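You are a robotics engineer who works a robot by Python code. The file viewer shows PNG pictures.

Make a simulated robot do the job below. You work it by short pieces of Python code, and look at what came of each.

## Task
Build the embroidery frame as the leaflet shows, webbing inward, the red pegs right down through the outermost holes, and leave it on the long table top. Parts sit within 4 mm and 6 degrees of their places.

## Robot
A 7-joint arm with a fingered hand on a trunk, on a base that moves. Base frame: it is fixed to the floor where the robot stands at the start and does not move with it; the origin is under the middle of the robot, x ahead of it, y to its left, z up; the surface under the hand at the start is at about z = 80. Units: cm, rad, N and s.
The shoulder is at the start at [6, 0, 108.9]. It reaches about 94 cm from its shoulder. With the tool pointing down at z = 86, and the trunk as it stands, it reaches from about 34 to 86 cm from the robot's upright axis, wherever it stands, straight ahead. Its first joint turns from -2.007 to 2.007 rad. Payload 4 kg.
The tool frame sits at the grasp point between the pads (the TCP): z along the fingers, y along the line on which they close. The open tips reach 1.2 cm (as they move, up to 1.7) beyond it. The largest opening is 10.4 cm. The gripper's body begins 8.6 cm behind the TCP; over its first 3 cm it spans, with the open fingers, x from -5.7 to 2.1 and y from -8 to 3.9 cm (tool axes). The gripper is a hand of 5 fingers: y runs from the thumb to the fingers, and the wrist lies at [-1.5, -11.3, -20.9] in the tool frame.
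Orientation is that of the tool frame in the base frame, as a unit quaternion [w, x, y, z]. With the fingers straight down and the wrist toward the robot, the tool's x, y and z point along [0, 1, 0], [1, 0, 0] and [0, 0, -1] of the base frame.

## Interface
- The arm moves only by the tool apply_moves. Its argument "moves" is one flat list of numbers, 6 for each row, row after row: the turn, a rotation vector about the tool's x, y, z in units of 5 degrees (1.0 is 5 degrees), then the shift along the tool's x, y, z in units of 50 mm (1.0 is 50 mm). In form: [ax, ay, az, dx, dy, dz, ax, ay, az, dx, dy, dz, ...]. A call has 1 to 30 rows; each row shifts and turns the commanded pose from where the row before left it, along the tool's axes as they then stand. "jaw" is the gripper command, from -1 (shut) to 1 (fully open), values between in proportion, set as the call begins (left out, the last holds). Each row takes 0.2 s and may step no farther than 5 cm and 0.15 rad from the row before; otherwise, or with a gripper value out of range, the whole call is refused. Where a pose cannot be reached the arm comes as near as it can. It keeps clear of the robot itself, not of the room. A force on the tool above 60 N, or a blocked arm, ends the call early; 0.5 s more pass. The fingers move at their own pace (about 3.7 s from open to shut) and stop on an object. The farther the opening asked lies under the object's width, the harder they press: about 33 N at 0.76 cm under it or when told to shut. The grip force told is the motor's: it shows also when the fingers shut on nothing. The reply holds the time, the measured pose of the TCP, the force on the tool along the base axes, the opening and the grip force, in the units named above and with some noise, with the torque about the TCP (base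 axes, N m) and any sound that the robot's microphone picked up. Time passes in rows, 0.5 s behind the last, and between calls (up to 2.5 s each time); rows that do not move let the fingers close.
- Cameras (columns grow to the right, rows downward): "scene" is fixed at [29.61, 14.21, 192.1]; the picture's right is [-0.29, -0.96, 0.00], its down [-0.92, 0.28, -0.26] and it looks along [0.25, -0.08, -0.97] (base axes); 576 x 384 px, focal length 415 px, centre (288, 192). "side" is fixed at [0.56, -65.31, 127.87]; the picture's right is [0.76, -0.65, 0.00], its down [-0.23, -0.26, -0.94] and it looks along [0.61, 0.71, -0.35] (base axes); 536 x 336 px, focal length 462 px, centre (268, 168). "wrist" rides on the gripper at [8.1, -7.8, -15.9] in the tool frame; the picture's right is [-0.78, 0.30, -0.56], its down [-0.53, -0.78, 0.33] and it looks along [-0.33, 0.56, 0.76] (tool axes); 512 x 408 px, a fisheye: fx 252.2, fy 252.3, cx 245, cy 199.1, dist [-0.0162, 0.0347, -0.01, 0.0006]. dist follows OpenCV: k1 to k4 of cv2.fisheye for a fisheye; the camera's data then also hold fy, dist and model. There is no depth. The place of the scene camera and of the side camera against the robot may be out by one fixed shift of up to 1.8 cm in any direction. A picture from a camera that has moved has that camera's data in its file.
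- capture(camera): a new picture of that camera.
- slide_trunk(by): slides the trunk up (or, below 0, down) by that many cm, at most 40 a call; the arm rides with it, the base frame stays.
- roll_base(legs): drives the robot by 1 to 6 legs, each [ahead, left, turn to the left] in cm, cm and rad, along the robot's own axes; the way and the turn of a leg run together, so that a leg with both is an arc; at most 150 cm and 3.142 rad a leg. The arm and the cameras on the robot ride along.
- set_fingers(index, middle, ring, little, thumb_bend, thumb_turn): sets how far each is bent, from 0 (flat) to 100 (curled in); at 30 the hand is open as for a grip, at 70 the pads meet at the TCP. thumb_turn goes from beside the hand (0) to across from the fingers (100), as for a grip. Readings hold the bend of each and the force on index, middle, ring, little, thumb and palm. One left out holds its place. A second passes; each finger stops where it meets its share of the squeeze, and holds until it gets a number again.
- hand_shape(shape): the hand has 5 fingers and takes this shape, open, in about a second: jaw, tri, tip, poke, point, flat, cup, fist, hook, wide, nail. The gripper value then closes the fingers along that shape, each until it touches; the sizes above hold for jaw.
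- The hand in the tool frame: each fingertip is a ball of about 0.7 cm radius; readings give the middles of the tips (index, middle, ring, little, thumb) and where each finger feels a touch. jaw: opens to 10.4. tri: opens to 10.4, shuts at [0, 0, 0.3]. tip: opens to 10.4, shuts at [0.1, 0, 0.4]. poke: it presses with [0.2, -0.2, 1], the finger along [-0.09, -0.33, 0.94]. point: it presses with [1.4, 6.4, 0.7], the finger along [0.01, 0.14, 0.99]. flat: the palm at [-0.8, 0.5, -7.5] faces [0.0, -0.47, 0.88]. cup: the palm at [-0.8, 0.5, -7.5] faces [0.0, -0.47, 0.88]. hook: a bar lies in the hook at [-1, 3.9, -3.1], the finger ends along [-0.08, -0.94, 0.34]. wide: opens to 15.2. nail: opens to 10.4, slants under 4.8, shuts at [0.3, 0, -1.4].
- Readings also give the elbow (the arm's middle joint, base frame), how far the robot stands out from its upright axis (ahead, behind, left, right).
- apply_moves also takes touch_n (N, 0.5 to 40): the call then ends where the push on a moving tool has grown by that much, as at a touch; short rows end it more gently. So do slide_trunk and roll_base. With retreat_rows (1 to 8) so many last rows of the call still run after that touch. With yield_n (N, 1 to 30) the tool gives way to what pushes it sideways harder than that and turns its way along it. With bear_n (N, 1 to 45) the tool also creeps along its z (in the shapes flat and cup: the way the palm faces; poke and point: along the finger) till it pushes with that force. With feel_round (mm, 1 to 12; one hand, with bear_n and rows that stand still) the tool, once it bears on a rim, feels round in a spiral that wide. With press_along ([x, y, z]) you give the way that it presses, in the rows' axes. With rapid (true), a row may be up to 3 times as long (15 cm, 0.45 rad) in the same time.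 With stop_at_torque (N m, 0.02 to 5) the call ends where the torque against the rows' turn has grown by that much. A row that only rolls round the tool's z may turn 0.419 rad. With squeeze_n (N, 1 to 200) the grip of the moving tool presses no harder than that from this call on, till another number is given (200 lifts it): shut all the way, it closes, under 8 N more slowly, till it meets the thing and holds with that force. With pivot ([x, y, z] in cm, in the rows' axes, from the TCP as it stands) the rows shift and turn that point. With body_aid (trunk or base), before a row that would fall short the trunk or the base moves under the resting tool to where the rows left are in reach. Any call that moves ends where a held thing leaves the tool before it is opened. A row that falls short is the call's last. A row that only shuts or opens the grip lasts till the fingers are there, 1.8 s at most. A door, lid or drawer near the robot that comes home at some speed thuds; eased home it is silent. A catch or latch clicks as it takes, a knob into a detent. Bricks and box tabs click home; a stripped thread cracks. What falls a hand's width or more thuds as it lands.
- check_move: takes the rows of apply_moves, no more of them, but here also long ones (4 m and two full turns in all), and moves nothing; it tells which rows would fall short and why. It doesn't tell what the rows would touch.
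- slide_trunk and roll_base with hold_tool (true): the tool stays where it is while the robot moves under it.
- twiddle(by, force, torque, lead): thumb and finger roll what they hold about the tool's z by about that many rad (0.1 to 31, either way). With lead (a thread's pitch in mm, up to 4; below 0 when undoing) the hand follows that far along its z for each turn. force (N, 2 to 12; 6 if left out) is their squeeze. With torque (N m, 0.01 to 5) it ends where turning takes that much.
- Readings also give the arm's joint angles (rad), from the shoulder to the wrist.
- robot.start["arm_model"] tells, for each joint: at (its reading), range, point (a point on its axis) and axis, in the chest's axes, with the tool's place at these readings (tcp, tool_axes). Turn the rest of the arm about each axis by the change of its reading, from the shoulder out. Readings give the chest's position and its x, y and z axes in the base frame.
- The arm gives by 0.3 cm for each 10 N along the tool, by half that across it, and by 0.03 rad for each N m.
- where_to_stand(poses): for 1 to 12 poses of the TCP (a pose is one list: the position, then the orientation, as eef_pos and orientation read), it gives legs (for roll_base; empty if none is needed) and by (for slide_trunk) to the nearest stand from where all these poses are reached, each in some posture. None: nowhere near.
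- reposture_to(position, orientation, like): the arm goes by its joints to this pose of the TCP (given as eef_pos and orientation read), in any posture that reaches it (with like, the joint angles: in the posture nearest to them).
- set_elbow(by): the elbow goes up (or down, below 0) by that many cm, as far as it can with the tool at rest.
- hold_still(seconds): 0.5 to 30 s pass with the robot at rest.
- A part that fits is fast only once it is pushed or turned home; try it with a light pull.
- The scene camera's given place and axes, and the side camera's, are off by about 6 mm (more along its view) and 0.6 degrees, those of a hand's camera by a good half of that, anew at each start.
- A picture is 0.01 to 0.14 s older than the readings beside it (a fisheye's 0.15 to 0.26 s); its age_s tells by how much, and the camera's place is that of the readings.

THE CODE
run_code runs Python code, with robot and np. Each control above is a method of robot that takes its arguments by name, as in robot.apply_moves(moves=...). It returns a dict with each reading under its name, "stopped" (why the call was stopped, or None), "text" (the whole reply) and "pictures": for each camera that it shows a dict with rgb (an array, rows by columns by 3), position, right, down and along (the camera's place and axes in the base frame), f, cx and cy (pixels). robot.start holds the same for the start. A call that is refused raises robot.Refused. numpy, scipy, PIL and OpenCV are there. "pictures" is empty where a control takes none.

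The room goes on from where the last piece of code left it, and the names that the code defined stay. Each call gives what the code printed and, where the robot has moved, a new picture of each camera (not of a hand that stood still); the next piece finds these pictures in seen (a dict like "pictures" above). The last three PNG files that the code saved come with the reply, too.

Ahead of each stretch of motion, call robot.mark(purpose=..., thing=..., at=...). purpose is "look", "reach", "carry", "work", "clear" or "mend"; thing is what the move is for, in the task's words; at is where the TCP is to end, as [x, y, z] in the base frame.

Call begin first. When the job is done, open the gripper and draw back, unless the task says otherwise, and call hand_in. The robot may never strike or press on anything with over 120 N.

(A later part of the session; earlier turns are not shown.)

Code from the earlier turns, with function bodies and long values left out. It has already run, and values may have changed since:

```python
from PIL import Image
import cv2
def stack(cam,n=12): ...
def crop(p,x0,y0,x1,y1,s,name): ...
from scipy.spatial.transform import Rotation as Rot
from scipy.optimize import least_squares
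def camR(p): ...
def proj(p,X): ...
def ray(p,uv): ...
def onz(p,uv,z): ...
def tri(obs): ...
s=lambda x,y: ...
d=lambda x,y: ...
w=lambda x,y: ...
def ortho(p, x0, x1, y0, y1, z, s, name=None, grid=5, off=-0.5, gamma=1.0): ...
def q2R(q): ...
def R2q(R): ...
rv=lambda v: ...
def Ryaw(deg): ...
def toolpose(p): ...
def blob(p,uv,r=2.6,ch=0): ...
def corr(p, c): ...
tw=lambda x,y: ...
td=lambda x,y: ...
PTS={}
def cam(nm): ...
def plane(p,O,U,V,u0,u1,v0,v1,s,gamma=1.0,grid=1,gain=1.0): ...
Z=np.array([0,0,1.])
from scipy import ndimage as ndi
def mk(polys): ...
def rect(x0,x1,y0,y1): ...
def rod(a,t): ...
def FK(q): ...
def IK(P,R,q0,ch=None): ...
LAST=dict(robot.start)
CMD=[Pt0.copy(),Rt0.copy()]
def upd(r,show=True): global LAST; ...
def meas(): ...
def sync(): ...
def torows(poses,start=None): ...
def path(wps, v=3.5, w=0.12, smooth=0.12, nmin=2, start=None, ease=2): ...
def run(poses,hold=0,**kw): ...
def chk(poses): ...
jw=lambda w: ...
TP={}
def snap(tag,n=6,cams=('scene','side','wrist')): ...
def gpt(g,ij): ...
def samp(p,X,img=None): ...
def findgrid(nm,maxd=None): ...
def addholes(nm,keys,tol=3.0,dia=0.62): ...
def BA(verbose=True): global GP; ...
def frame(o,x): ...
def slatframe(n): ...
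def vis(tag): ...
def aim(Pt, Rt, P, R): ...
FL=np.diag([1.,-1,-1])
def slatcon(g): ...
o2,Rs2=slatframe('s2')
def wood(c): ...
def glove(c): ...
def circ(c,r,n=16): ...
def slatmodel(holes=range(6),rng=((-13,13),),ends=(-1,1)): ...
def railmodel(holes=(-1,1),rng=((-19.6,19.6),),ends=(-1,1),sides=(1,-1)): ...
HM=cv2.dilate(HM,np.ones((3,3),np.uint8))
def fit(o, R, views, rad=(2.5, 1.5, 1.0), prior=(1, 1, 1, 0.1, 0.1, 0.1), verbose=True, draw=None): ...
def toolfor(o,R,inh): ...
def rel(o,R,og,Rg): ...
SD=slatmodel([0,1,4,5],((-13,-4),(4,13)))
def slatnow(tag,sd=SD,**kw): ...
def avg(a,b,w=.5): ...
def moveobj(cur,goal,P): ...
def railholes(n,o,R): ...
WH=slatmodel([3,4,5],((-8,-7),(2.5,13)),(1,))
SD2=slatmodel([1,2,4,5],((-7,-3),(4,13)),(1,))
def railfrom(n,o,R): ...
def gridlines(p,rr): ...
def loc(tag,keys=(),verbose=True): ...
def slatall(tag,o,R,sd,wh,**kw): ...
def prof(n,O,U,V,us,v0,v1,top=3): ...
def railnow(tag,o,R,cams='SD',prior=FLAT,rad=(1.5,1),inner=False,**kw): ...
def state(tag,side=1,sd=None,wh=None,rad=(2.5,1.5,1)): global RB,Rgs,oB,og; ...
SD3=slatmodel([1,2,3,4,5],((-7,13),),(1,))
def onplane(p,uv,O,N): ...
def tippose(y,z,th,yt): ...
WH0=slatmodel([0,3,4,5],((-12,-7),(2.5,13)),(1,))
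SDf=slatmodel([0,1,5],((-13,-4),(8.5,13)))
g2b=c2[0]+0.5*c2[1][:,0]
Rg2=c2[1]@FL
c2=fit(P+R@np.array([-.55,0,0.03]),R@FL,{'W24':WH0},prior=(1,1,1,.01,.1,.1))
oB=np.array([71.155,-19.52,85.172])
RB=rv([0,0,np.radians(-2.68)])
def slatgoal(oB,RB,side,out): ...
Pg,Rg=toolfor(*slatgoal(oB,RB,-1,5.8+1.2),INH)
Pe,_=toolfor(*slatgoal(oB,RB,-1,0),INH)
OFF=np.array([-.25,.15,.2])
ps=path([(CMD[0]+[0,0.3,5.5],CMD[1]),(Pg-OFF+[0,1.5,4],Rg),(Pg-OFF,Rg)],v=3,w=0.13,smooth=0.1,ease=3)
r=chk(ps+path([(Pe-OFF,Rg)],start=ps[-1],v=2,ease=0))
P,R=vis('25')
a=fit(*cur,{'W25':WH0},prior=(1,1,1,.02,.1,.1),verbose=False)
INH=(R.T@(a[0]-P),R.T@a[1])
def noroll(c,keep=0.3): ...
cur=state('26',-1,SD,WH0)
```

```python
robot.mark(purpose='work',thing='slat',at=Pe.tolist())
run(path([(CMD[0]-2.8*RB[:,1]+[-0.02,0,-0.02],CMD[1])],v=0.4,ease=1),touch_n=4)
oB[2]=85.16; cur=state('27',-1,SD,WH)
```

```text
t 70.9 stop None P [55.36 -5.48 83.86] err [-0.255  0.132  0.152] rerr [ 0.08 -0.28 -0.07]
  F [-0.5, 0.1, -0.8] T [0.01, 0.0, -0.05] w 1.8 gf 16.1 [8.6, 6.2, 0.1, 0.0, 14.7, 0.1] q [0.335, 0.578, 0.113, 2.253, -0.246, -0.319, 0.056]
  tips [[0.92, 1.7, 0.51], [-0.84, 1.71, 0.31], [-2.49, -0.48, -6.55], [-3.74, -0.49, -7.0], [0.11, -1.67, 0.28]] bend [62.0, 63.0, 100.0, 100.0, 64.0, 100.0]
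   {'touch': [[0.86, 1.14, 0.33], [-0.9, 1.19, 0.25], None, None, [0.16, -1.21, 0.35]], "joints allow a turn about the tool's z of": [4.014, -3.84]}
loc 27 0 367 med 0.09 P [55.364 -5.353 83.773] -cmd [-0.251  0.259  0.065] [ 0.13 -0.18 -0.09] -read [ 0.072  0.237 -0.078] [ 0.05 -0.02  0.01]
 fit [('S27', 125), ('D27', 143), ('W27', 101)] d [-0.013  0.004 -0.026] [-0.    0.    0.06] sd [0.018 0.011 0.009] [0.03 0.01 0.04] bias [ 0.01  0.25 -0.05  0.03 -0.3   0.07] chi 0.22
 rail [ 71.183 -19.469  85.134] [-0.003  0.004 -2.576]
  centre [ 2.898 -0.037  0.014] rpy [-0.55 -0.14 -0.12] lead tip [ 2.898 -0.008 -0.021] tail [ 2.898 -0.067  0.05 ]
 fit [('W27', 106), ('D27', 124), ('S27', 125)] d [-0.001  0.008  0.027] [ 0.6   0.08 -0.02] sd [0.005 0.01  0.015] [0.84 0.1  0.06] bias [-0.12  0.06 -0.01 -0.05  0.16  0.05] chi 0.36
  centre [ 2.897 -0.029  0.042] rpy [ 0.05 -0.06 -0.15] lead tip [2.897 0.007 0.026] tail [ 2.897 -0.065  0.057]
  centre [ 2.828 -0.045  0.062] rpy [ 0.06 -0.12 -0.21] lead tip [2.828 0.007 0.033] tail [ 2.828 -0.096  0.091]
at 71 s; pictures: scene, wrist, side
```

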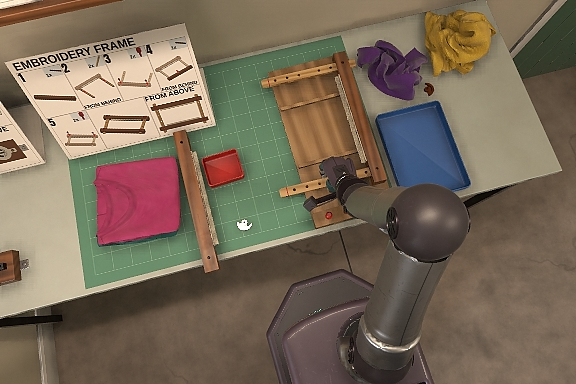

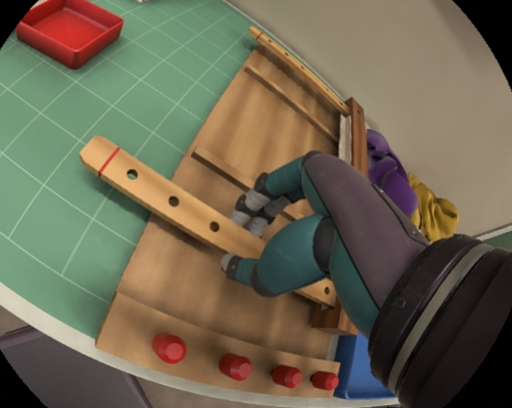

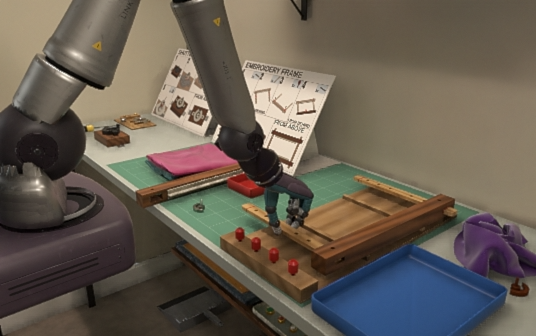

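```python
run(path([(CMD[0]-2.68*RB[:,1]+[-0.02,0,0.03],CMD[1])],v=0.4,ease=2),touch_n=4)
oB[2]=85.16; cur=state('28',-1,SD2,WH)
hn=oB-16.5*RB[:,0]
ims=[plane(cam(n),hn+[0,0,-1.25],RB[:,0],RB[:,1],-3,3,-5,0,100,0.75) for n in('S28','D28')]
Image.fromarray(np.vstack([np.hstack(ims),plane(cam('W28'),hn,RB[:,0],RB[:,1],-6,6,-2.5,2.5,100,0.6)])).save('b.png')
```

```text
t 73.2 stop None P [55.42 -8.31 83.96] err [-0.055 -0.021  0.221] rerr [ 0.08 -0.12 -0.15]
  F [-0.2, -0.4, -0.9] T [0.01, 0.01, 0.02] w 1.8 gf 15.7 [8.5, 6.5, 0.0, 0.0, 15.1, 0.0] q [0.468, 0.59, 0.164, 2.232, -0.36, -0.302, 0.075]
  tips [[0.92, 1.7, 0.51], [-0.84, 1.71, 0.31], [-2.53, -0.52, -6.59], [-3.71, -0.49, -7.18], [-0.01, -1.72, 0.35]] bend [62.0, 63.0, 100.0, 100.0, 64.0, 100.0]
   {'touch': [[0.88, 1.22, 0.37], [-0.86, 1.24, 0.28], None, None, [0.03, -1.22, 0.37]], "joints allow a turn about the tool's z of": [4.014, -3.84]}
loc 28 0 320 med 0.09 P [55.282 -8.123 83.755] -cmd [-0.193  0.166  0.016] [ 0.12 -0.18 -0.13] -read [ 0.054  0.015 -0.268] [0.05 0.06 0.01]
 fit [('S28', 117), ('D28', 140), ('W28', 112)] d [-0.013  0.006 -0.027] [-0.    0.    0.04] sd [0.017 0.011 0.009] [0.03 0.01 0.04] bias [-0.01  0.21 -0.04  0.04 -0.2   0.07] chi 0.25
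 rail [ 71.171 -19.463  85.133] [-0.003  0.009 -2.532]
  centre [ 0.124 -0.1   -0.017] rpy [-0.69 -0.12 -0.25] lead tip [ 0.124 -0.038 -0.046] tail [ 0.124 -0.162  0.011]
 fit [('W28', 106), ('D28', 104), ('S28', 90)] d [-0.001  0.001  0.003] [ 0.38  0.09 -0.04] sd [0.005 0.012 0.022] [0.82 0.15 0.09] bias [-0.1   0.05  0.05 -0.    0.14  0.01] chi 0.29
  centre [ 0.122 -0.1   -0.014] rpy [-0.3  -0.03 -0.3 ] lead tip [ 0.123 -0.027 -0.021] tail [ 0.122 -0.172 -0.007]
  centre [ 0.053 -0.104 -0.001] rpy [-0.3  -0.03 -0.29] lead tip [ 0.053 -0.033 -0.01 ] tail [ 0.053 -0.175  0.007]
at 73 s; pictures: scene, wrist, side, b.png
```

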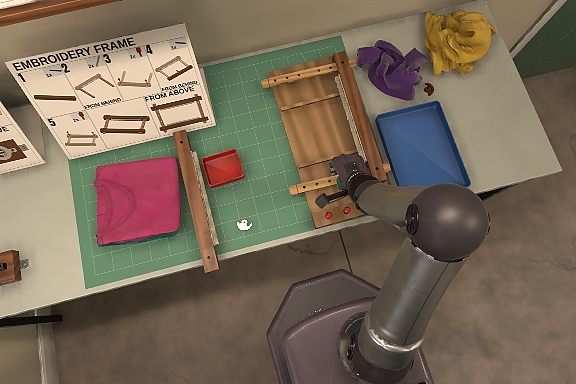

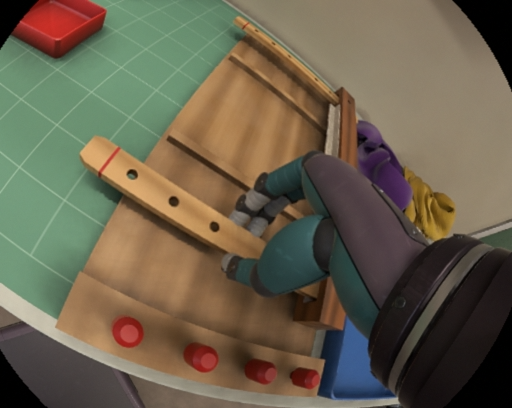

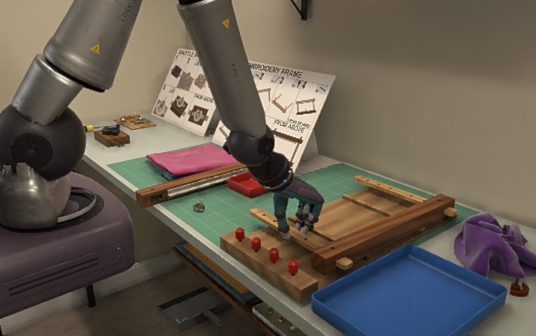

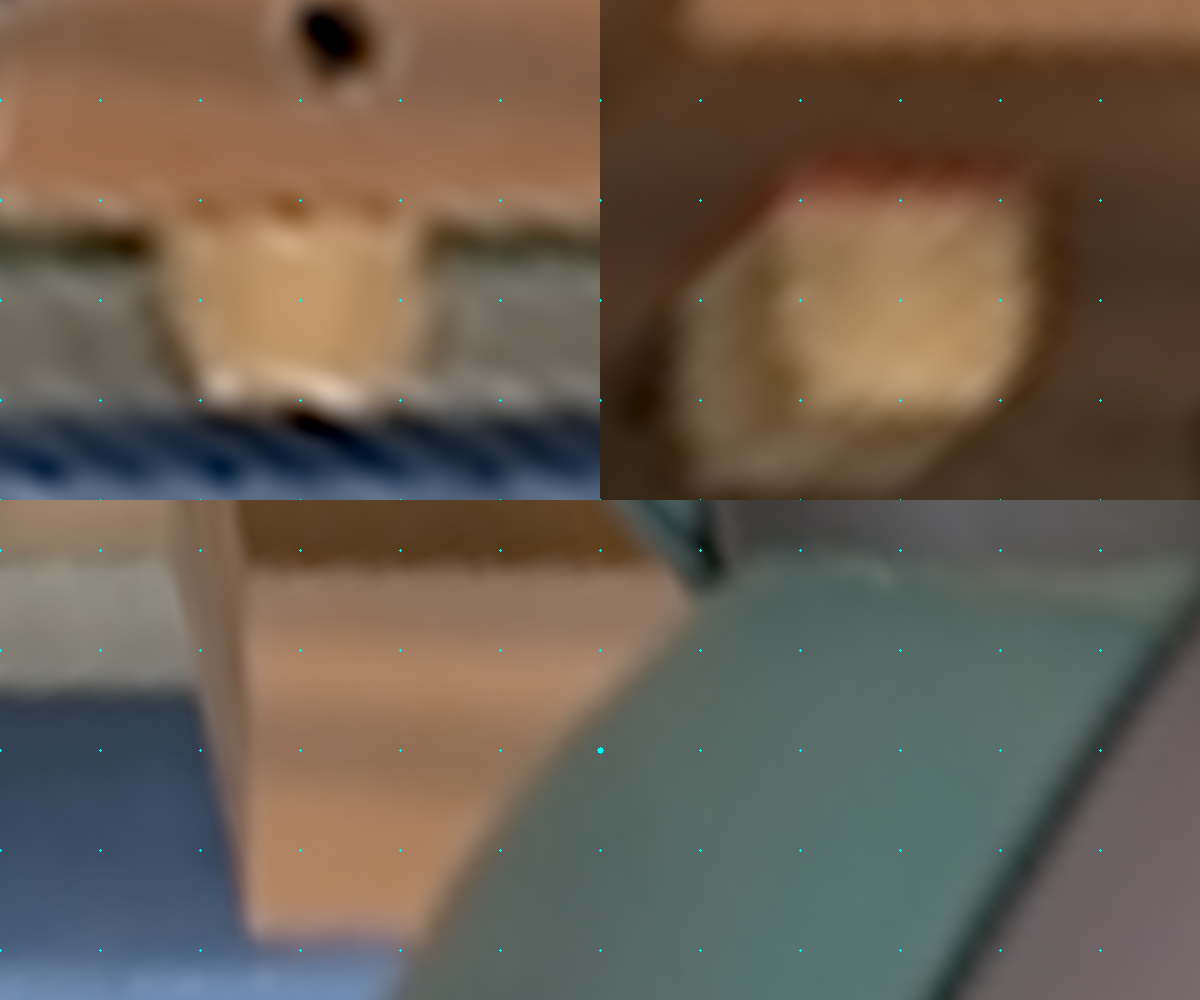

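```python
run(path([(CMD[0]-0.08*RB[:,1],CMD[1])],v=0.04,ease=0))
oB[2]=85.16; cur=state('29',-1,SD2,WH)
```

```text
t 73.8 stop None P [55.26 -8.34 83.86] err [-0.211  0.029  0.121] rerr [ 0.16 -0.21  0.01]
  F [0.5, 0.3, 0.2] T [-0.01, -0.01, -0.02] w 1.8 gf 16.2 [8.4, 6.6, 0.0, 0.0, 15.2, 0.0] q [0.473, 0.586, 0.166, 2.234, -0.365, -0.3, 0.077]
  tips [[0.92, 1.7, 0.51], [-0.84, 1.71, 0.31], [-2.53, -0.52, -6.59], [-3.71, -0.49, -7.18], [-0.01, -1.72, 0.35]] bend [62.0, 63.0, 100.0, 100.0, 64.0, 100.0]
   {'touch': [[0.85, 1.17, 0.47], [-0.96, 1.25, 0.32], None, None, [-0.01, -1.11, 0.28]], "joints allow a turn about the tool's z of": [4.014, -3.84]}
loc 29 0 319 med 0.08 P [55.276 -8.191 83.793] -cmd [-0.195  0.178  0.055] [ 0.12 -0.18 -0.13] -read [ 0.021  0.147 -0.043] [ 0.11  0.02 -0.03]
 fit [('S29', 119), ('D29', 140), ('W29', 113)] d [ 0.006 -0.    -0.019] [-0.    0.    0.02] sd [0.017 0.011 0.009] [0.03 0.01 0.04] bias [-0.02  0.21 -0.04  0.06 -0.21  0.06] chi 0.23
 rail [ 71.177 -19.463  85.141] [-0.003  0.014 -2.514]
  centre [ 0.057 -0.097  0.011] rpy [-0.56 -0.36 -0.22] lead tip [ 0.057 -0.043 -0.078] tail [ 0.056 -0.15   0.099]
 fit [('W29', 106), ('D29', 109), ('S29', 90)] d [0.001 0.01  0.023] [ 0.09  0.07 -0.02] sd [0.005 0.012 0.021] [0.79 0.14 0.08] bias [-0.1  -0.01  0.04  0.    0.18  0.02] chi 0.28
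  centre [ 0.058 -0.087  0.033] rpy [-0.47 -0.29 -0.24] lead tip [ 0.058 -0.029 -0.039] tail [ 0.057 -0.144  0.105]
  centre [ 0.003 -0.07   0.049] rpy [-0.47 -0.32 -0.16] lead tip [ 0.003 -0.031 -0.028] tail [ 0.003 -0.109  0.127]
at 74 s; pictures: scene, wrist, side
```

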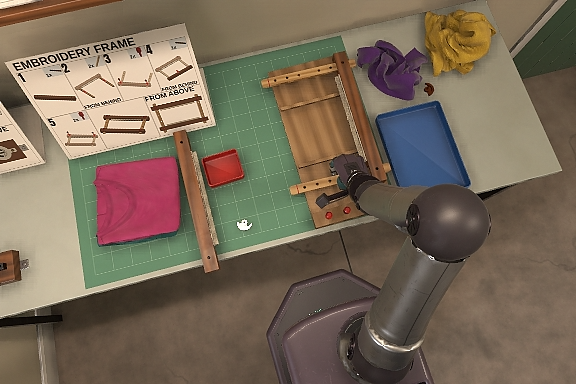

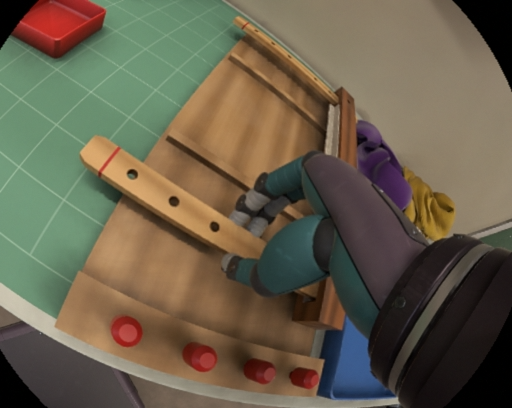

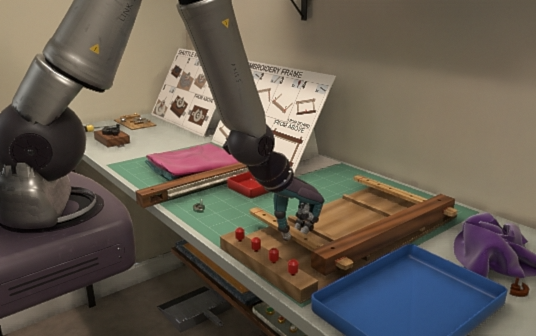

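```python
robot.mark(purpose='clear',thing='slat',at=[55.3,-8.2,89.0])
run(path([(CMD[0]+[0,0,-0.2],rv(-RB[:,0]*np.radians(0.6))@CMD[1])],v=0.07,ease=0),squeeze_n=4)
run([],hold=1,jaw=jw(3.6))
oB[2]=85.16; cur=state('30',-1,SD2,WH)
```

```text
t 74.9 stop None P [55.25 -8.37 83.87] err [-0.221 -0.001  0.331] rerr [0.2  0.03 0.02]
  F [-0.3, 0.2, 0.3] T [0.02, -0.04, 0.01] w 1.89 gf 4.2 [3.3, 1.7, 0.0, 0.0, 5.1, 0.0] q [0.45, 0.59, 0.148, 2.234, -0.346, -0.304, 0.066]
  tips [[0.92, 1.7, 0.51], [-0.84, 1.71, 0.31], [-2.54, -0.46, -6.51], [-3.73, -0.58, -6.99], [0.0, -1.8, 0.26]] bend [62.0, 63.0, 100.0, 100.0, 63.0, 100.0]
   {'touch': [[0.82, 1.23, 0.47], [-0.88, 1.12, 0.38], None, None, [-0.04, -1.18, 0.4]], "joints allow a turn about the tool's z of": [4.014, -3.84]}
t 76.3 stop None P [55.25 -8.37 83.88] err [-0.221 -0.001  0.341] rerr [0.2  0.03 0.02]
  F [0.0, -0.2, 0.1] T [0.02, -0.01, 0.0] w 3.52 gf 0.0 [0.1, 0.0, 0.0, 0.0, 0.0, 0.0] q [0.45, 0.59, 0.148, 2.234, -0.347, -0.304, 0.066]
  tips [[0.98, 2.51, 0.39], [-0.88, 2.51, 0.39], [-2.52, -0.74, -5.75], [-3.7, -0.73, -6.41], [0.03, -2.66, 0.29]] bend [56.0, 56.0, 96.0, 97.0, 57.0, 100.0]
   {'mean force': [0.1, 0.04, -0.29], "joints allow a turn about the tool's z of": [4.014, -3.84]}
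loc 30 0 315 med 0.1 P [55.237 -8.229 83.666] -cmd [-0.235  0.14   0.128] [ 0.24 -0.02 -0.11] -read [-0.029  0.105 -0.193] [-0.01  0.06  0.03]
 fit [('S30', 117), ('D30', 140), ('W30', 112)] d [ 0.004  0.    -0.022] [-0.    0.   -0.03] sd [0.017 0.011 0.009] [0.03 0.01 0.04] bias [-0.02  0.22 -0.04  0.06 -0.17  0.06] chi 0.25
 rail [ 71.181 -19.463  85.138] [-0.003  0.017 -2.544]
  centre [-0.012  0.035 -0.15 ] rpy [-0.59  1.05  0.28] lead tip [-0.01  -0.033  0.106] tail [-0.015  0.102 -0.406]
 fit [('W30', 106), ('D30', 98), ('S30', 98)] d [-0.001 -0.003 -0.002] [-0.04 -0.08  0.04] sd [0.005 0.012 0.02 ] [0.81 0.13 0.09] bias [-0.02  0.11 -0.    0.15  0.07  0.03] chi 0.25
  centre [-0.013  0.032 -0.152] rpy [-0.63  0.97  0.32] lead tip [-0.011 -0.046  0.085] tail [-0.015  0.11  -0.389]
  centre [-0.025  0.023 -0.149] rpy [-0.64  0.95  0.37] lead tip [-0.023 -0.066  0.084] tail [-0.027  0.112 -0.383]
at 76 s; pictures: scene, wrist, side
```

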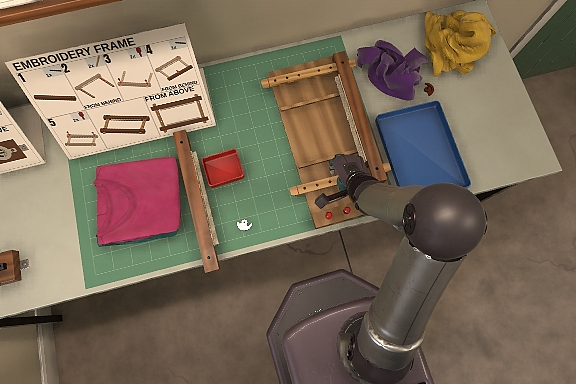

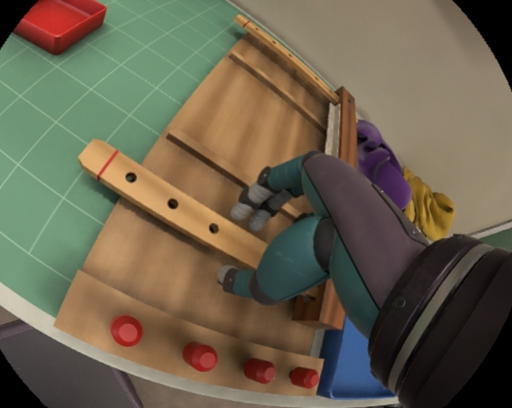

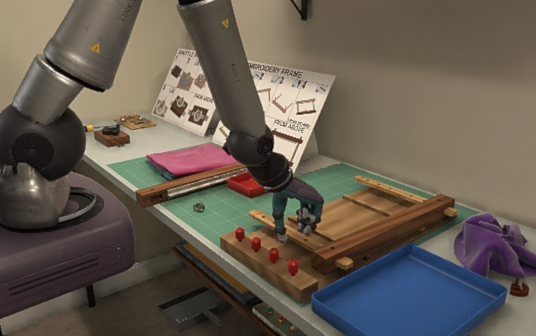

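```python
from scipy.spatial import ConvexHull
PEG=dict(r=0.85,rt=0.5,ch=0.4,h=2.6,rs=0.3,L=2.8,rp=0.12,tp=0.5)
def pegparts(g,shaft):
    a=np.arange(48)*2*np.pi/48; C=lambda r,z:np.stack([r*np.cos(a),r*np.sin(a),np.full(48,z)],1)
    parts=[np.vstack([C(g['rt'],0),C(g['r'],-g['ch']),C(g['r'],-g['h'])])]
    if shaft: parts.append(np.vstack([C(g['rs'],-g['h']),C(g['rs'],-g['h']-g['L']+g['tp']),C(g['rp'],-g['h']-g['L'])]))
    return parts
def pegfit(o,R,views,free=(),shaft=False,prior=(1,1,1,.002,.002),rad=(3,1.5,1),draw=None,occ=None,zmin=-1e9,verbose=True):
    x=np.r_[np.zeros(5),[PEG[k] for k in free],np.zeros(len(views))]; nf=len(free); x00=x.copy()
    def un(x): return o+x[:3],rv([x[3],x[4],0])@R,{**PEG,**dict(zip(free,x[5:5+nf]))}
    for rr in rad:
        oo,RR,g=un(x); M=[]
        for n in views:
            p=cam(n); img=np.asarray(p['rgb'],np.float32); red=ndi.spline_filter(img[...,0]-1.6*img[...,1],3); parts=pegparts(g,shaft); A=[];B=[];T=[];N=[]; off=0
            for pi,X in enumerate(parts):
                u=proj(p,oo+X@RR.T); h=ConvexHull(u); v=h.vertices
                if pi==0: eq=h.equations
                cum=np.r_[0,np.cumsum(np.linalg.norm(u[np.roll(v,-1)]-u[v],axis=1))]
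                for s_ in np.arange(0,cum[-1],1.2):
                    k=np.searchsorted(cum,s_,'right')-1; a_,b_=v[k],v[(k+1)%len(v)]; t=(s_-cum[k])/(cum[k+1]-cum[k]); q=u[a_]*(1-t)+u[b_]*t; e=u[b_]-u[a_]
                    if pi==1 and (eq[:,:2]@q+eq[:,2]).max()<1.5: continue
                    A.append(a_+off);B.append(b_+off);T.append(t);N.append(np.array([e[1],-e[0]])/np.linalg.norm(e))
                off+=len(X)
            A,B,T,nn=map(np.array,(A,B,T,N)); XA=np.vstack(parts); Xw=oo+(XA[A]*(1-T[:,None])+XA[B]*T[:,None])@RR.T; u=proj(p,Xw)
            ss=np.arange(-rr-.7,rr+.71,.1); Q=u[:,None]+ss[None,:,None]*nn[:,None]-.5
            pr=ndi.map_coordinates(red,[Q[...,1],Q[...,0]],order=3,prefilter=False,mode='nearest'); gr=pr[:,:-12]-pr[:,12:]; sm=ss[6:-6]; k=gr.argmax(1); st=gr.max(1)
            m=u+sm[k][:,None]*nn; H,Wd=red.shape; px=lambda a:(np.clip(a[:,1].astype(int),0,H-1),np.clip(a[:,0].astype(int),0,Wd-1)); c=img[px(m-1.2*nn)]
            ok=(k>0)&(k<len(sm)-1)&(st>8)&(c[:,0]>1.7*c[:,1])&(Xw[:,2]>zmin)
            if n[0]=='W': ok&=HM[px(m)]==0
            if occ is not None:
                d_=Xw-p['position']; L_=np.linalg.norm(d_,axis=1); d_/=L_[:,None]
                for cc,r_ in occ:
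                    w_=cc-p['position']; t_=d_@w_; ok&=~((np.linalg.norm(w_-t_[:,None]*d_,axis=1)<r_)&(t_<L_+0.3))
            M.append((p,A[ok],B[ok],T[ok,None],m[ok],nn[ok],0.3*np.sqrt(1+(20/st[ok])**2),n,u))
        def f(x):
            oo,RR,g=un(x); XA=np.vstack(pegparts(g,shaft))
            return np.concatenate([x[:5]/np.array(prior),(x-x00)[5:5+nf]/.5,x[5+nf:]/0.2]+[(((proj(p,oo+(XA[A]*(1-T)+XA[B]*T)@RR.T)-m)*nn).sum(1)+x[5+nf+i])/sg for i,(p,A,B,T,m,nn,sg,n,u) in enumerate(M)])
        so=least_squares(f,x,loss='soft_l1',f_scale=1.0); x=so.x
    sd=np.sqrt(np.diag(np.linalg.pinv(so.jac.T@so.jac))); oo,RR,g=un(x)
    if verbose: print(' peg',[(m[7],len(m[1])) for m in M],'top',oo,'axis',RR[:,2],'sd',sd[:3],np.degrees(sd[3:5]).round(1),{k:round(g[k],3) for k in free},'bias',x[5+nf:].round(2),'chi',np.median(abs(so.fun)).round(2))
    if draw:
        ims=[]
        for p,A,B,T,m,nn,sg,n,u in M:
            c=u.mean(0); hw=int(abs(u-c).max()*1.6+4); x0,y0=(c-hw).astype(int); s_=600/(2*hw)
            im=cv2.warpAffine((255*(np.clip(p['rgb'],0,255)/255)**.75).astype(np.uint8),np.array([[s_,0,(.5-x0)*s_],[0,s_,(.5-y0)*s_]]),(600,600),flags=cv2.INTER_CUBIC)
            for a in u: cv2.circle(im,tuple(((a-[x0,y0])*s_).astype(int).tolist()),1,(0,255,255),-1)
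            for a in m: cv2.circle(im,tuple(((a-[x0,y0])*s_).astype(int).tolist()),1,(255,255,0),-1)
            ims.append(im)
        Image.fromarray(np.hstack(ims[:3])).save(draw)
    return oo,RR,g
PG={}
for k,vs in (('p1',['W2','D30','W25','W3','W20','W30']),('p2',['W0','D30','W25','W20','W30']),('p3',['W1','D30','W25','W30']),('p4',['W1','D30','W25','W30'])):
    PG[k],_,g=pegfit(np.r_[PTS[k][:2],85.6],np.eye(3),vs,free=('r','rt','ch','h') if k=='p1' else (),rad=(3,2,1.5,1),draw='a.png' if k=='p1' else None); PEG.update(g)
```

```text
peg [('W2', 52), ('D30', 30), ('W25', 82), ('W3', 58), ('W20', 36), ('W30', 74)] top [46.391 -2.503 85.519] axis [-0. -0.  1.] sd [0.003 0.004 0.088] [0.1 0.1] {'r': np.float64(0.865), 'rt': np.float64(0.443), 'ch': np.float64(0.42), 'h': np.float64(2.049)} bias [-0.1  -0.23  0.04 -0.02 -0.31  0.15] chi 0.38
 peg [('W0', 32), ('D30', 30), ('W25', 72), ('W20', 28), ('W30', 85)] top [46.31  -7.496 85.53 ] axis [-0.  0.  1.] sd [0.004 0.006 0.009] [0.1 0.1] {} bias [-0.05 -0.18 -0.01 -0.02  0.05] chi 0.33
 peg [('W1', 34), ('D30', 32), ('W25', 58), ('W30', 77)] top [ 46.234 -12.51   85.501] axis [-0.  0.  1.] sd [0.004 0.01  0.01 ] [0.1 0.1] {} bias [-0.01 -0.17 -0.07 -0.03] chi 0.35
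 peg [('W1', 33), ('D30', 33), ('W25', 50), ('W30', 63)] top [ 46.158 -17.511  85.513] axis [ 0. -0.  1.] sd [0.005 0.01  0.01 ] [0.1 0.1] {} bias [-0.07 -0.23 -0.07 -0.04] chi 0.3
at 76 s; pictures: a.png
```

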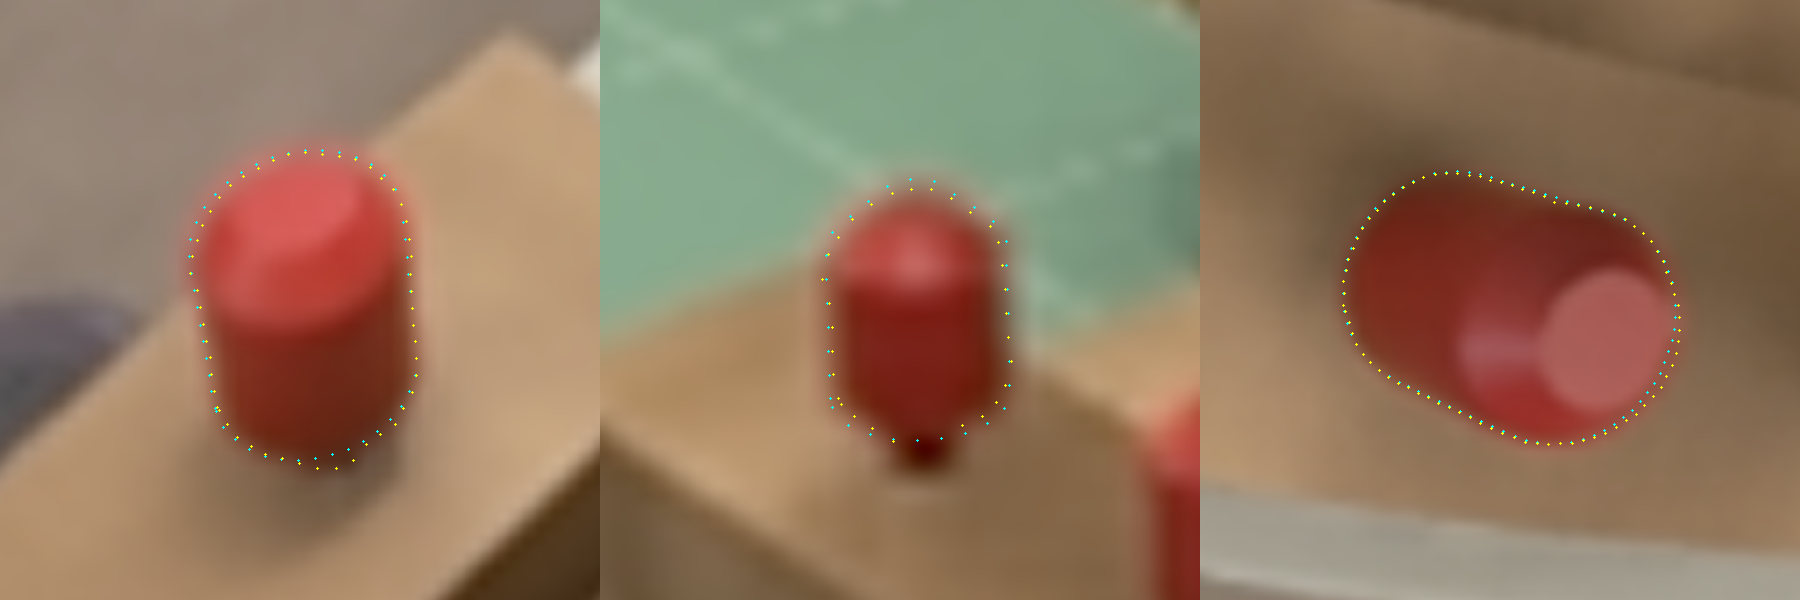

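```python
PEG.update(r=0.87,rt=0.55,ch=0.36,h=2.0)
for k,vs in (('p1',['W2','D30','W25','W3','W20','W30']),('p2',['W0','D30','W25','W20','W30']),('p3',['W1','D30','W25','W30']),('p4',['W1','D30','W25','W30'])):
    PG[k]=pegfit(PG[k],np.eye(3),vs,rad=(1.5,1))[0]
PEGT=np.array([0,0.15,-0.6])  # peg's top in the tool frame
Rp=Ryaw(-25); gp=PG['p4']-Rp@PEGT; OFF=np.array([-.23,.16,.12])
robot.mark(purpose='reach',thing='red peg',at=gp.tolist())
ps=path([(CMD[0]+[0,0,6],CMD[1]),(gp-OFF+[0,0,5],Rp),(gp-OFF,Rp)],v=2.2,smooth=0.12,ease=3)
r=chk(ps); assert 'every row' in r['text']
run(ps,hold=1)
def occs(tag):
    P,R=vis(tag); ft=TP[tag][2]; L=[(ft[0],.78),(ft[1],.78),(ft[4],.88),(ft[4]+[0,-.6,-.8],.95),(ft[4]+[0,-1.2,-1.7],1.15),(ft[0]+[0,.4,-.9],.8)]
    return [(P+R@c,r) for c,r in L]
snap('31'); P,R=loc('31')
pk=pegfit(PG['p4'],np.eye(3),['W31'],prior=(1,1,.02,.002,.002),occ=occs('31'),draw='a.png'); print(R.T@(pk[0]-P),R.T@(PG['p4']-P))
```

```text
peg [('W2', 52), ('D30', 30), ('W25', 83), ('W3', 59), ('W20', 35), ('W30', 75)] top [46.391 -2.504 85.456] axis [ 0. -0.  1.] sd [0.003 0.003 0.006] [0.1 0.1] {} bias [-0.14 -0.25 -0.04 -0.1  -0.42  0.07] chi 0.43
 peg [('W0', 33), ('D30', 30), ('W25', 73), ('W20', 29), ('W30', 85)] top [46.309 -7.497 85.466] axis [-0.     0.001  1.   ] sd [0.004 0.006 0.009] [0.1 0.1] {} bias [-0.07 -0.22 -0.1  -0.07 -0.03] chi 0.32
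 peg [('W1', 34), ('D30', 33), ('W25', 59), ('W30', 77)] top [ 46.233 -12.512  85.435] axis [-0.  0.  1.] sd [0.004 0.01  0.01 ] [0.1 0.1] {} bias [-0.03 -0.2  -0.12 -0.09] chi 0.32
 peg [('W1', 33), ('D30', 33), ('W25', 50), ('W30', 63)] top [ 46.159 -17.507  85.447] axis [0. 0. 1.] sd [0.005 0.01  0.01 ] [0.1 0.1] {} bias [-0.11 -0.28 -0.14 -0.13] chi 0.38
14 every row is in reach
fingertips at the last pose, as now bent (base frame): [[48.7, -17.8, 84.4], [48.0, -19.4, 84.4], [44.3, -19.5, 90.5], [43.9, -20.6, 91.1], [43.7, -16.5, 84.5]]
t 79.6 stop None P [ 45.97 -17.56  84.92] err [-0.283  0.044  0.193] rerr [ 0.41 -0.01  0.5 ]
  F [0.1, -0.4, -0.5] T [0.03, -0.02, -0.02] w 3.52 gf 0.1 [0.0, 0.0, 0.1, 0.0, 0.1, 0.1] q [0.653, 0.478, 0.035, 2.417, -0.272, -0.4, 0.089]
  tips [[0.98, 2.51, 0.39], [-0.88, 2.51, 0.39], [-2.47, -0.72, -5.5], [-3.61, -0.78, -6.15], [0.03, -2.66, 0.29]] bend [56.0, 56.0, 95.0, 96.0, 57.0, 100.0]
   {"joints allow a turn about the tool's z of": [0.698, -0.524]}
loc 31 0 59 med 0.05 P [ 46.013 -17.464  84.965] -cmd [-0.24   0.14   0.238] [0.27 0.06 0.37] -read [-0.004  0.093  0.073] [-0.01 -0.03 -0.04]
 peg [('W31', 72)] top [ 46.21  -17.404  85.443] axis [-0.  0.  1.] sd [0.008 0.015 0.02 ] [0.1 0.1] {} bias [-0.34] chi 0.39
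[ 0.138  0.153 -0.478] [ 0.023  0.149 -0.482]
at 80 s; pictures: scene, wrist, side, a.png
```

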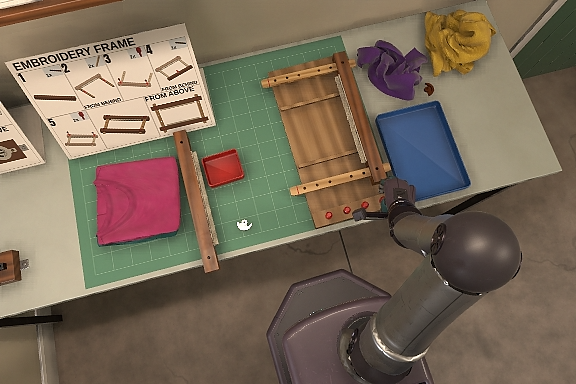

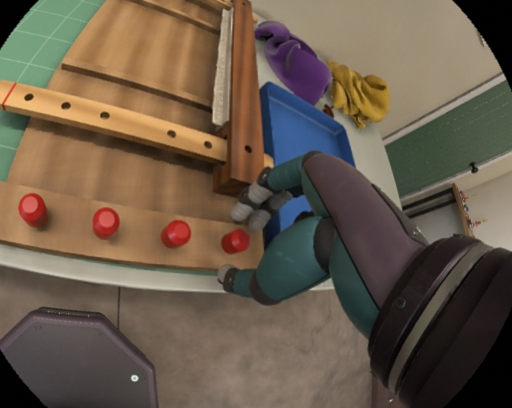

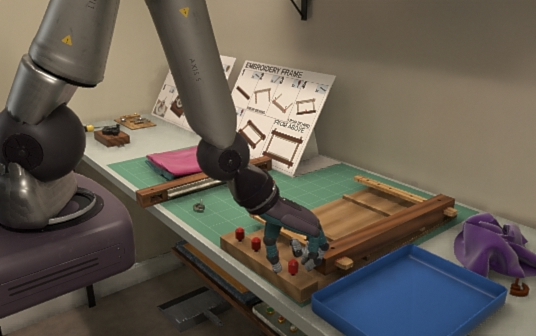

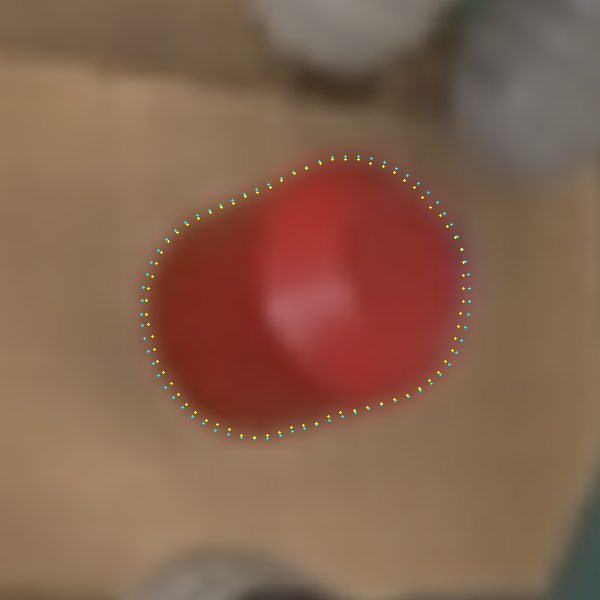

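```python
PEG.update(r=0.85)
run([(CMD[0]+CMD[1]@np.array([0.11,0,0.08]),CMD[1])],hold=4,jaw=-1,squeeze_n=8)
snap('32'); P,R=loc('32')
pk=pegfit(P+R@PEGT,np.eye(3),['W32'],prior=(1,1,.05,.05,.05),occ=occs('32'),draw='a.png'); print(R.T@(pk[0]-P))
```

```text
t 81.1 stop None P [ 46.12 -17.48  84.92] err [-0.179  0.024  0.273] rerr [ 0.16 -0.04 -0.16]
  F [0.6, 0.4, -0.2] T [0.0, -0.01, 0.0] w 0.77 gf 5.4 [5.1, 3.0, 0.0, 0.1, 5.3, 0.0] q [0.634, 0.48, 0.026, 2.419, -0.248, -0.405, 0.084]
  tips [[0.97, 0.81, 0.4], [-0.98, 1.27, 0.41], [-2.54, -0.65, -5.76], [-3.65, -0.82, -6.39], [-0.02, -1.41, 0.35]] bend [67.0, 66.0, 97.0, 98.0, 66.0, 100.0]
   {'mean force': [0.81, -0.04, 0.31], 'touch': [[0.47, 0.64, 0.46], [-0.61, 0.82, 0.4], None, None, [-0.09, -0.96, 0.29]], "joints allow a turn about the tool's z of": [0.698, -0.524]}
loc 32 0 54 med 0.02 P [ 46.084 -17.374  84.855] -cmd [-0.215  0.13   0.208] [ 0.15  0.1  -0.09] -read [-0.073  0.204 -0.015] [ 0.03 -0.01  0.05]
 peg [('W32', 41)] top [ 45.911 -17.504  85.452] axis [-0.071  0.     0.997] sd [0.025 0.059 0.049] [2.1 1.5] {} bias [-0.] chi 0.31
[-0.19  -0.103 -0.597]
at 81 s; pictures: scene, wrist, side, a.png
```

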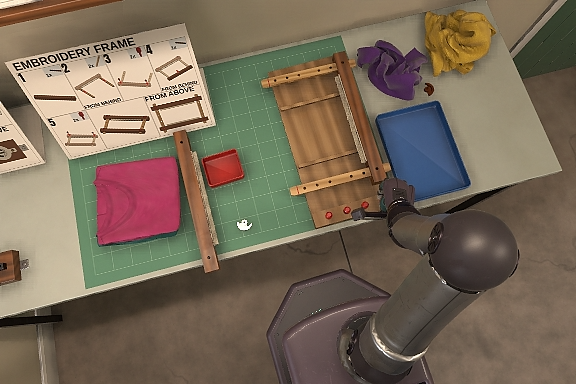

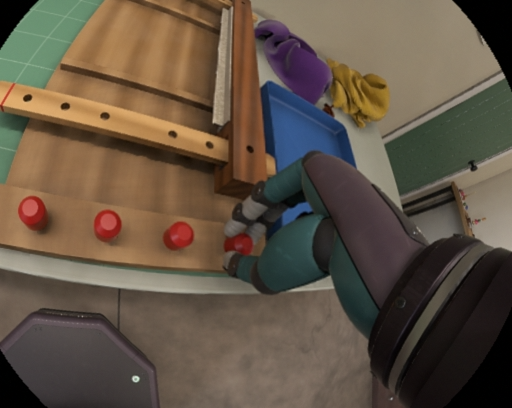

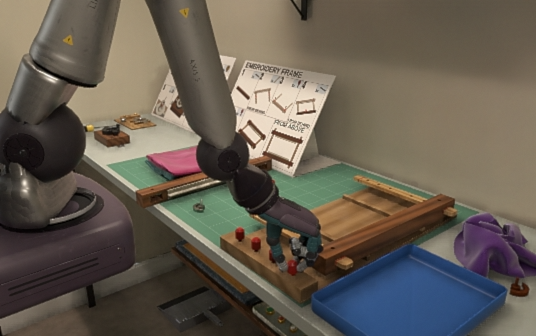

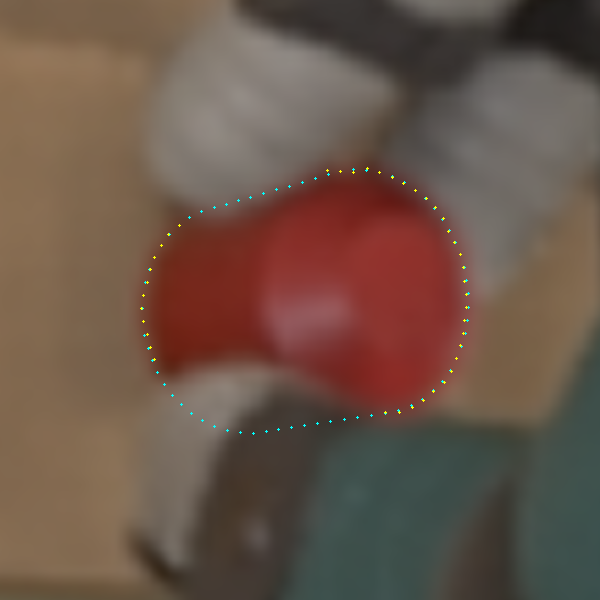

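```python
hn=oB-16.5*RB[:,0]; hn[2]=85.15
robot.mark(purpose='carry',thing='red peg',at=(hn+[0,0,1.5]).tolist())
hv=hn+[0,0,5.5]-OFF
ps=path([(CMD[0]+[-0.1,0,3.2],CMD[1]),(CMD[0]+[1.5,0,6.8],CMD[1]),(hv+[-0.5,0,1.2],CMD[1]),(hv,CMD[1])],v=1.6,smooth=0.08,ease=3)
r=chk(ps); assert 'every row' in r['text']
run(ps,hold=1)
snap('33'); P,R=loc('33')
pk=pegfit(P+R@np.array([-.19,-.1,-.6]),pk[1],['W33','D33'],free=('rs','L'),shaft=True,prior=(1,1,1,.2,.2),occ=occs('33'),rad=(4,3,1.5,1),draw='a.png'); print(R.T@(pk[0]-P))
```

```text
13 every row is in reach
fingertips at the last pose, as now bent (base frame): [[56.0, -18.4, 90.1], [55.5, -20.2, 90.2], [53.1, -20.8, 96.4], [52.5, -21.8, 97.0], [53.5, -18.2, 90.3]]
t 84.3 stop None P [ 54.69 -18.77  90.75] err [-0.237  0.121  0.22 ] rerr [ 0.25  0.03 -0.16]
  F [0.3, -0.2, -0.7] T [0.0, 0.01, -0.04] w 0.75 gf 7.0 [5.0, 5.3, 0.0, 0.1, 6.7, 0.0] q [0.534, 0.398, 0.047, 2.169, -0.271, -0.072, 0.218]
  tips [[0.88, 0.8, 0.52], [-0.86, 1.22, 0.44], [-2.43, -0.47, -6.47], [-3.72, -0.45, -7.12], [-0.02, -1.41, 0.35]] bend [68.0, 66.0, 100.0, 100.0, 66.0, 100.0]
   {'touch': [[0.55, 0.67, 0.46], [-0.59, 0.85, 0.39], None, None, [-0.1, -0.79, 0.26]], "joints allow a turn about the tool's z of": [3.665, -3.84]}
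loc 33 0 124 med 0.02 P [ 54.641 -18.709  90.676] -cmd [-0.286  0.181  0.146] [ 0.09  0.12 -0.18] -read [-0.006  0.095  0.032] [ 0.01 -0.05  0.05]
 peg [('W33', 54), ('D33', 42)] top [ 54.535 -18.961  91.231] axis [-0.029  0.     1.   ] sd [0.011 0.019 0.017] [0.4 0.2] {'rs': np.float64(0.32), 'L': np.float64(3.013)} bias [ 0.1  -0.21] chi 0.33
[-0.272  0.01  -0.555]
at 84 s; pictures: scene, wrist, side, a.png
```

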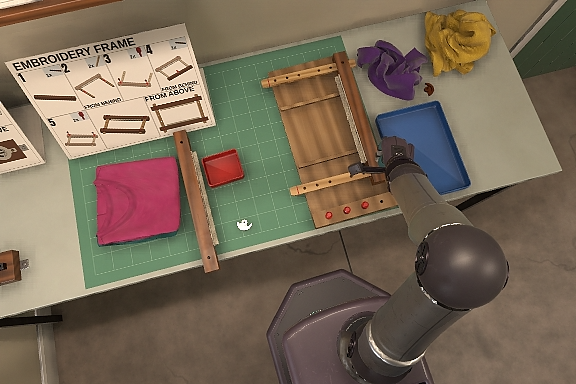

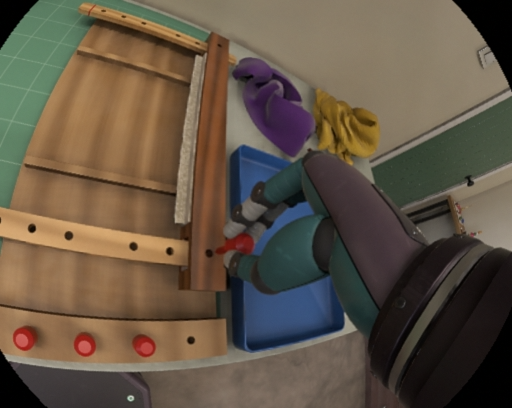

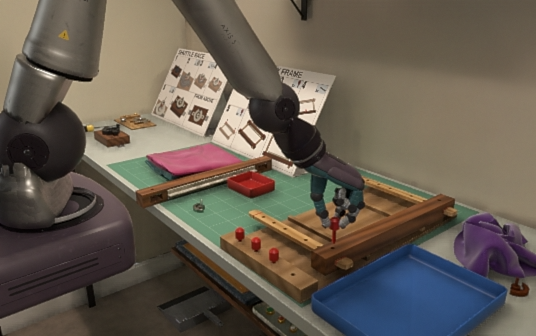

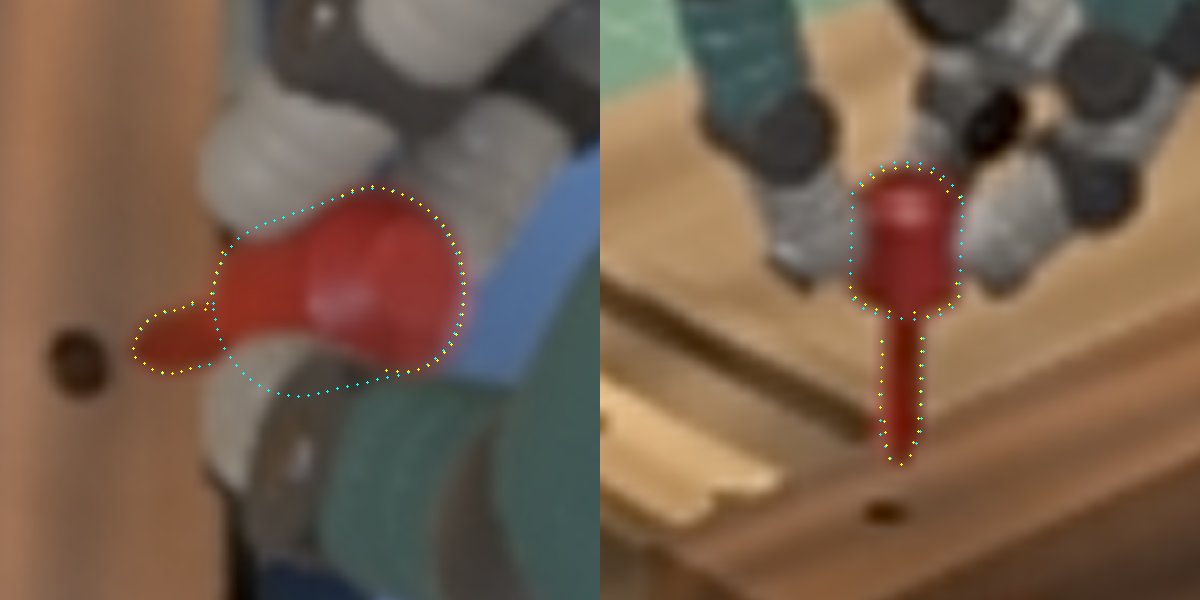

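```python
PEG.update(rs=0.32,L=3.0)
def holefrom(tag,h,cams='WD'):
    ob=[]
    for c in cams:
        p=cam(c+tag); rad=p['f']*.38/np.linalg.norm(h-p['position']); ob.append((p,blob(p,proj(p,h),rad+(1.2 if c=='W' else .3))))
    X,e=tri(ob); print(' hole',X,np.round(e,2).tolist(),[onz(p,u,h[2]) for p,u in ob]); return X
def pegnow(tag,inh,h,cams='WD',**kw):
    P,R=vis(tag)
    o,Rr,_=pegfit(P+R@inh[0],R@inh[1],[c+tag for c in cams],shaft=True,prior=(.5,.5,.15,.1,.1),occ=occs(tag),rad=(3,1.5,1),draw='a.png',zmin=h[2]+0.05,**kw)
    tip=o-5*Rr[:,2]; print(' tip-hole',tip-h,'axis at hole',o-Rr[:,2]*(o[2]-h[2])/Rr[2,2]-h,'head gap',(o[2]-2-h[2]).round(3),'in hand',R.T@(o-P)); return (o,Rr),(R.T@(o-P),R.T@Rr)
def upright(R):
    a=np.cross(R[:,2],Z); return rv(a)@R
h=holefrom('33',hn); print(hn)
pc,PINH=pegnow('33',(R.T@(pk[0]-P),R.T@pk[1]),h)
S2=slatall('33',*cur,SD3,SD3)
run(path([moveobj(pc,(h+[0,0,5.25],upright(pc[1])),vis('33')[0])],v=0.3,ease=0),hold=1)
snap('34'); loc('34'); pc,PINH=pegnow('34',PINH,h)
```

```text
hole [ 54.697 -18.743  85.162] [[0.0, -0.0], [-0.0, 0.0]] [array([ 54.699, -18.749,  85.15 ]), array([ 54.714, -18.729,  85.15 ])]
[ 54.697 -18.731  85.15 ]
 peg [('W33', 54), ('D33', 43)] top [ 54.537 -18.965  91.227] axis [-0.029 -0.001  1.   ] sd [0.011 0.016 0.015] [0.3 0.2] {} bias [ 0.11 -0.21] chi 0.31
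 tip-hole [-0.016 -0.216  1.067] axis at hole [ 0.015 -0.215  0.   ] head gap 4.065 in hand [-0.275  0.013 -0.551]
  centre [ 0.017  0.043 -0.12 ] rpy [-0.67  0.8   0.44] lead tip [ 0.019 -0.063  0.076] tail [ 0.015  0.148 -0.316]
 fit [('W33', 147), ('D33', 172), ('S33', 166)] d [-0.003 -0.007 -0.04 ] [-0.38  0.01 -0.01] sd [0.006 0.004 0.01 ] [0.98 0.1  0.04] bias [-0.02  0.11  0.03  0.09  0.14  0.03] chi 0.27
  centre [ 0.013  0.035 -0.16 ] rpy [-1.05  0.81  0.43] lead tip [ 0.015 -0.067  0.038] tail [ 0.011  0.138 -0.358]
t 85.4 stop None P [ 54.8  -18.59  89.94] err [-0.271  0.08   0.228] rerr [ 0.13  0.16 -0.17]
  F [0.4, -0.5, -0.5] T [0.0, 0.01, 0.05] w 0.76 gf 7.1 [5.1, 5.2, 0.1, 0.1, 6.7, 0.0] q [0.483, 0.422, 0.007, 2.15, -0.255, -0.049, 0.215]
  tips [[0.88, 0.8, 0.52], [-0.86, 1.22, 0.44], [-2.48, -0.4, -6.52], [-3.72, -0.45, -7.12], [-0.02, -1.41, 0.35]] bend [68.0, 66.0, 100.0, 100.0, 66.0, 100.0]
   {'touch': [[0.59, 0.72, 0.53], [-0.61, 0.81, 0.43], None, None, [-0.15, -0.79, 0.26]], "joints allow a turn about the tool's z of": [3.665, -3.84]}
loc 34 0 110 med 0.02 P [ 54.769 -18.573  89.918] -cmd [-0.302  0.096  0.206] [ 0.13  0.19 -0.11] -read [ 0.152  0.102 -0.028] [ 0.01 -0.06  0.05]
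 peg [('W34', 53), ('D34', 43)] top [ 54.69  -18.806  90.48 ] axis [0.003 0.007 1.   ] sd [0.011 0.017 0.015] [0.4 0.2] {} bias [ 0.03 -0.14] chi 0.26
 tip-hole [-0.022 -0.098  0.318] axis at hole [-0.023 -0.1    0.   ] head gap 3.318 in hand [-0.252  0.011 -0.559]
at 85 s; pictures: scene, wrist, side, a.png
```

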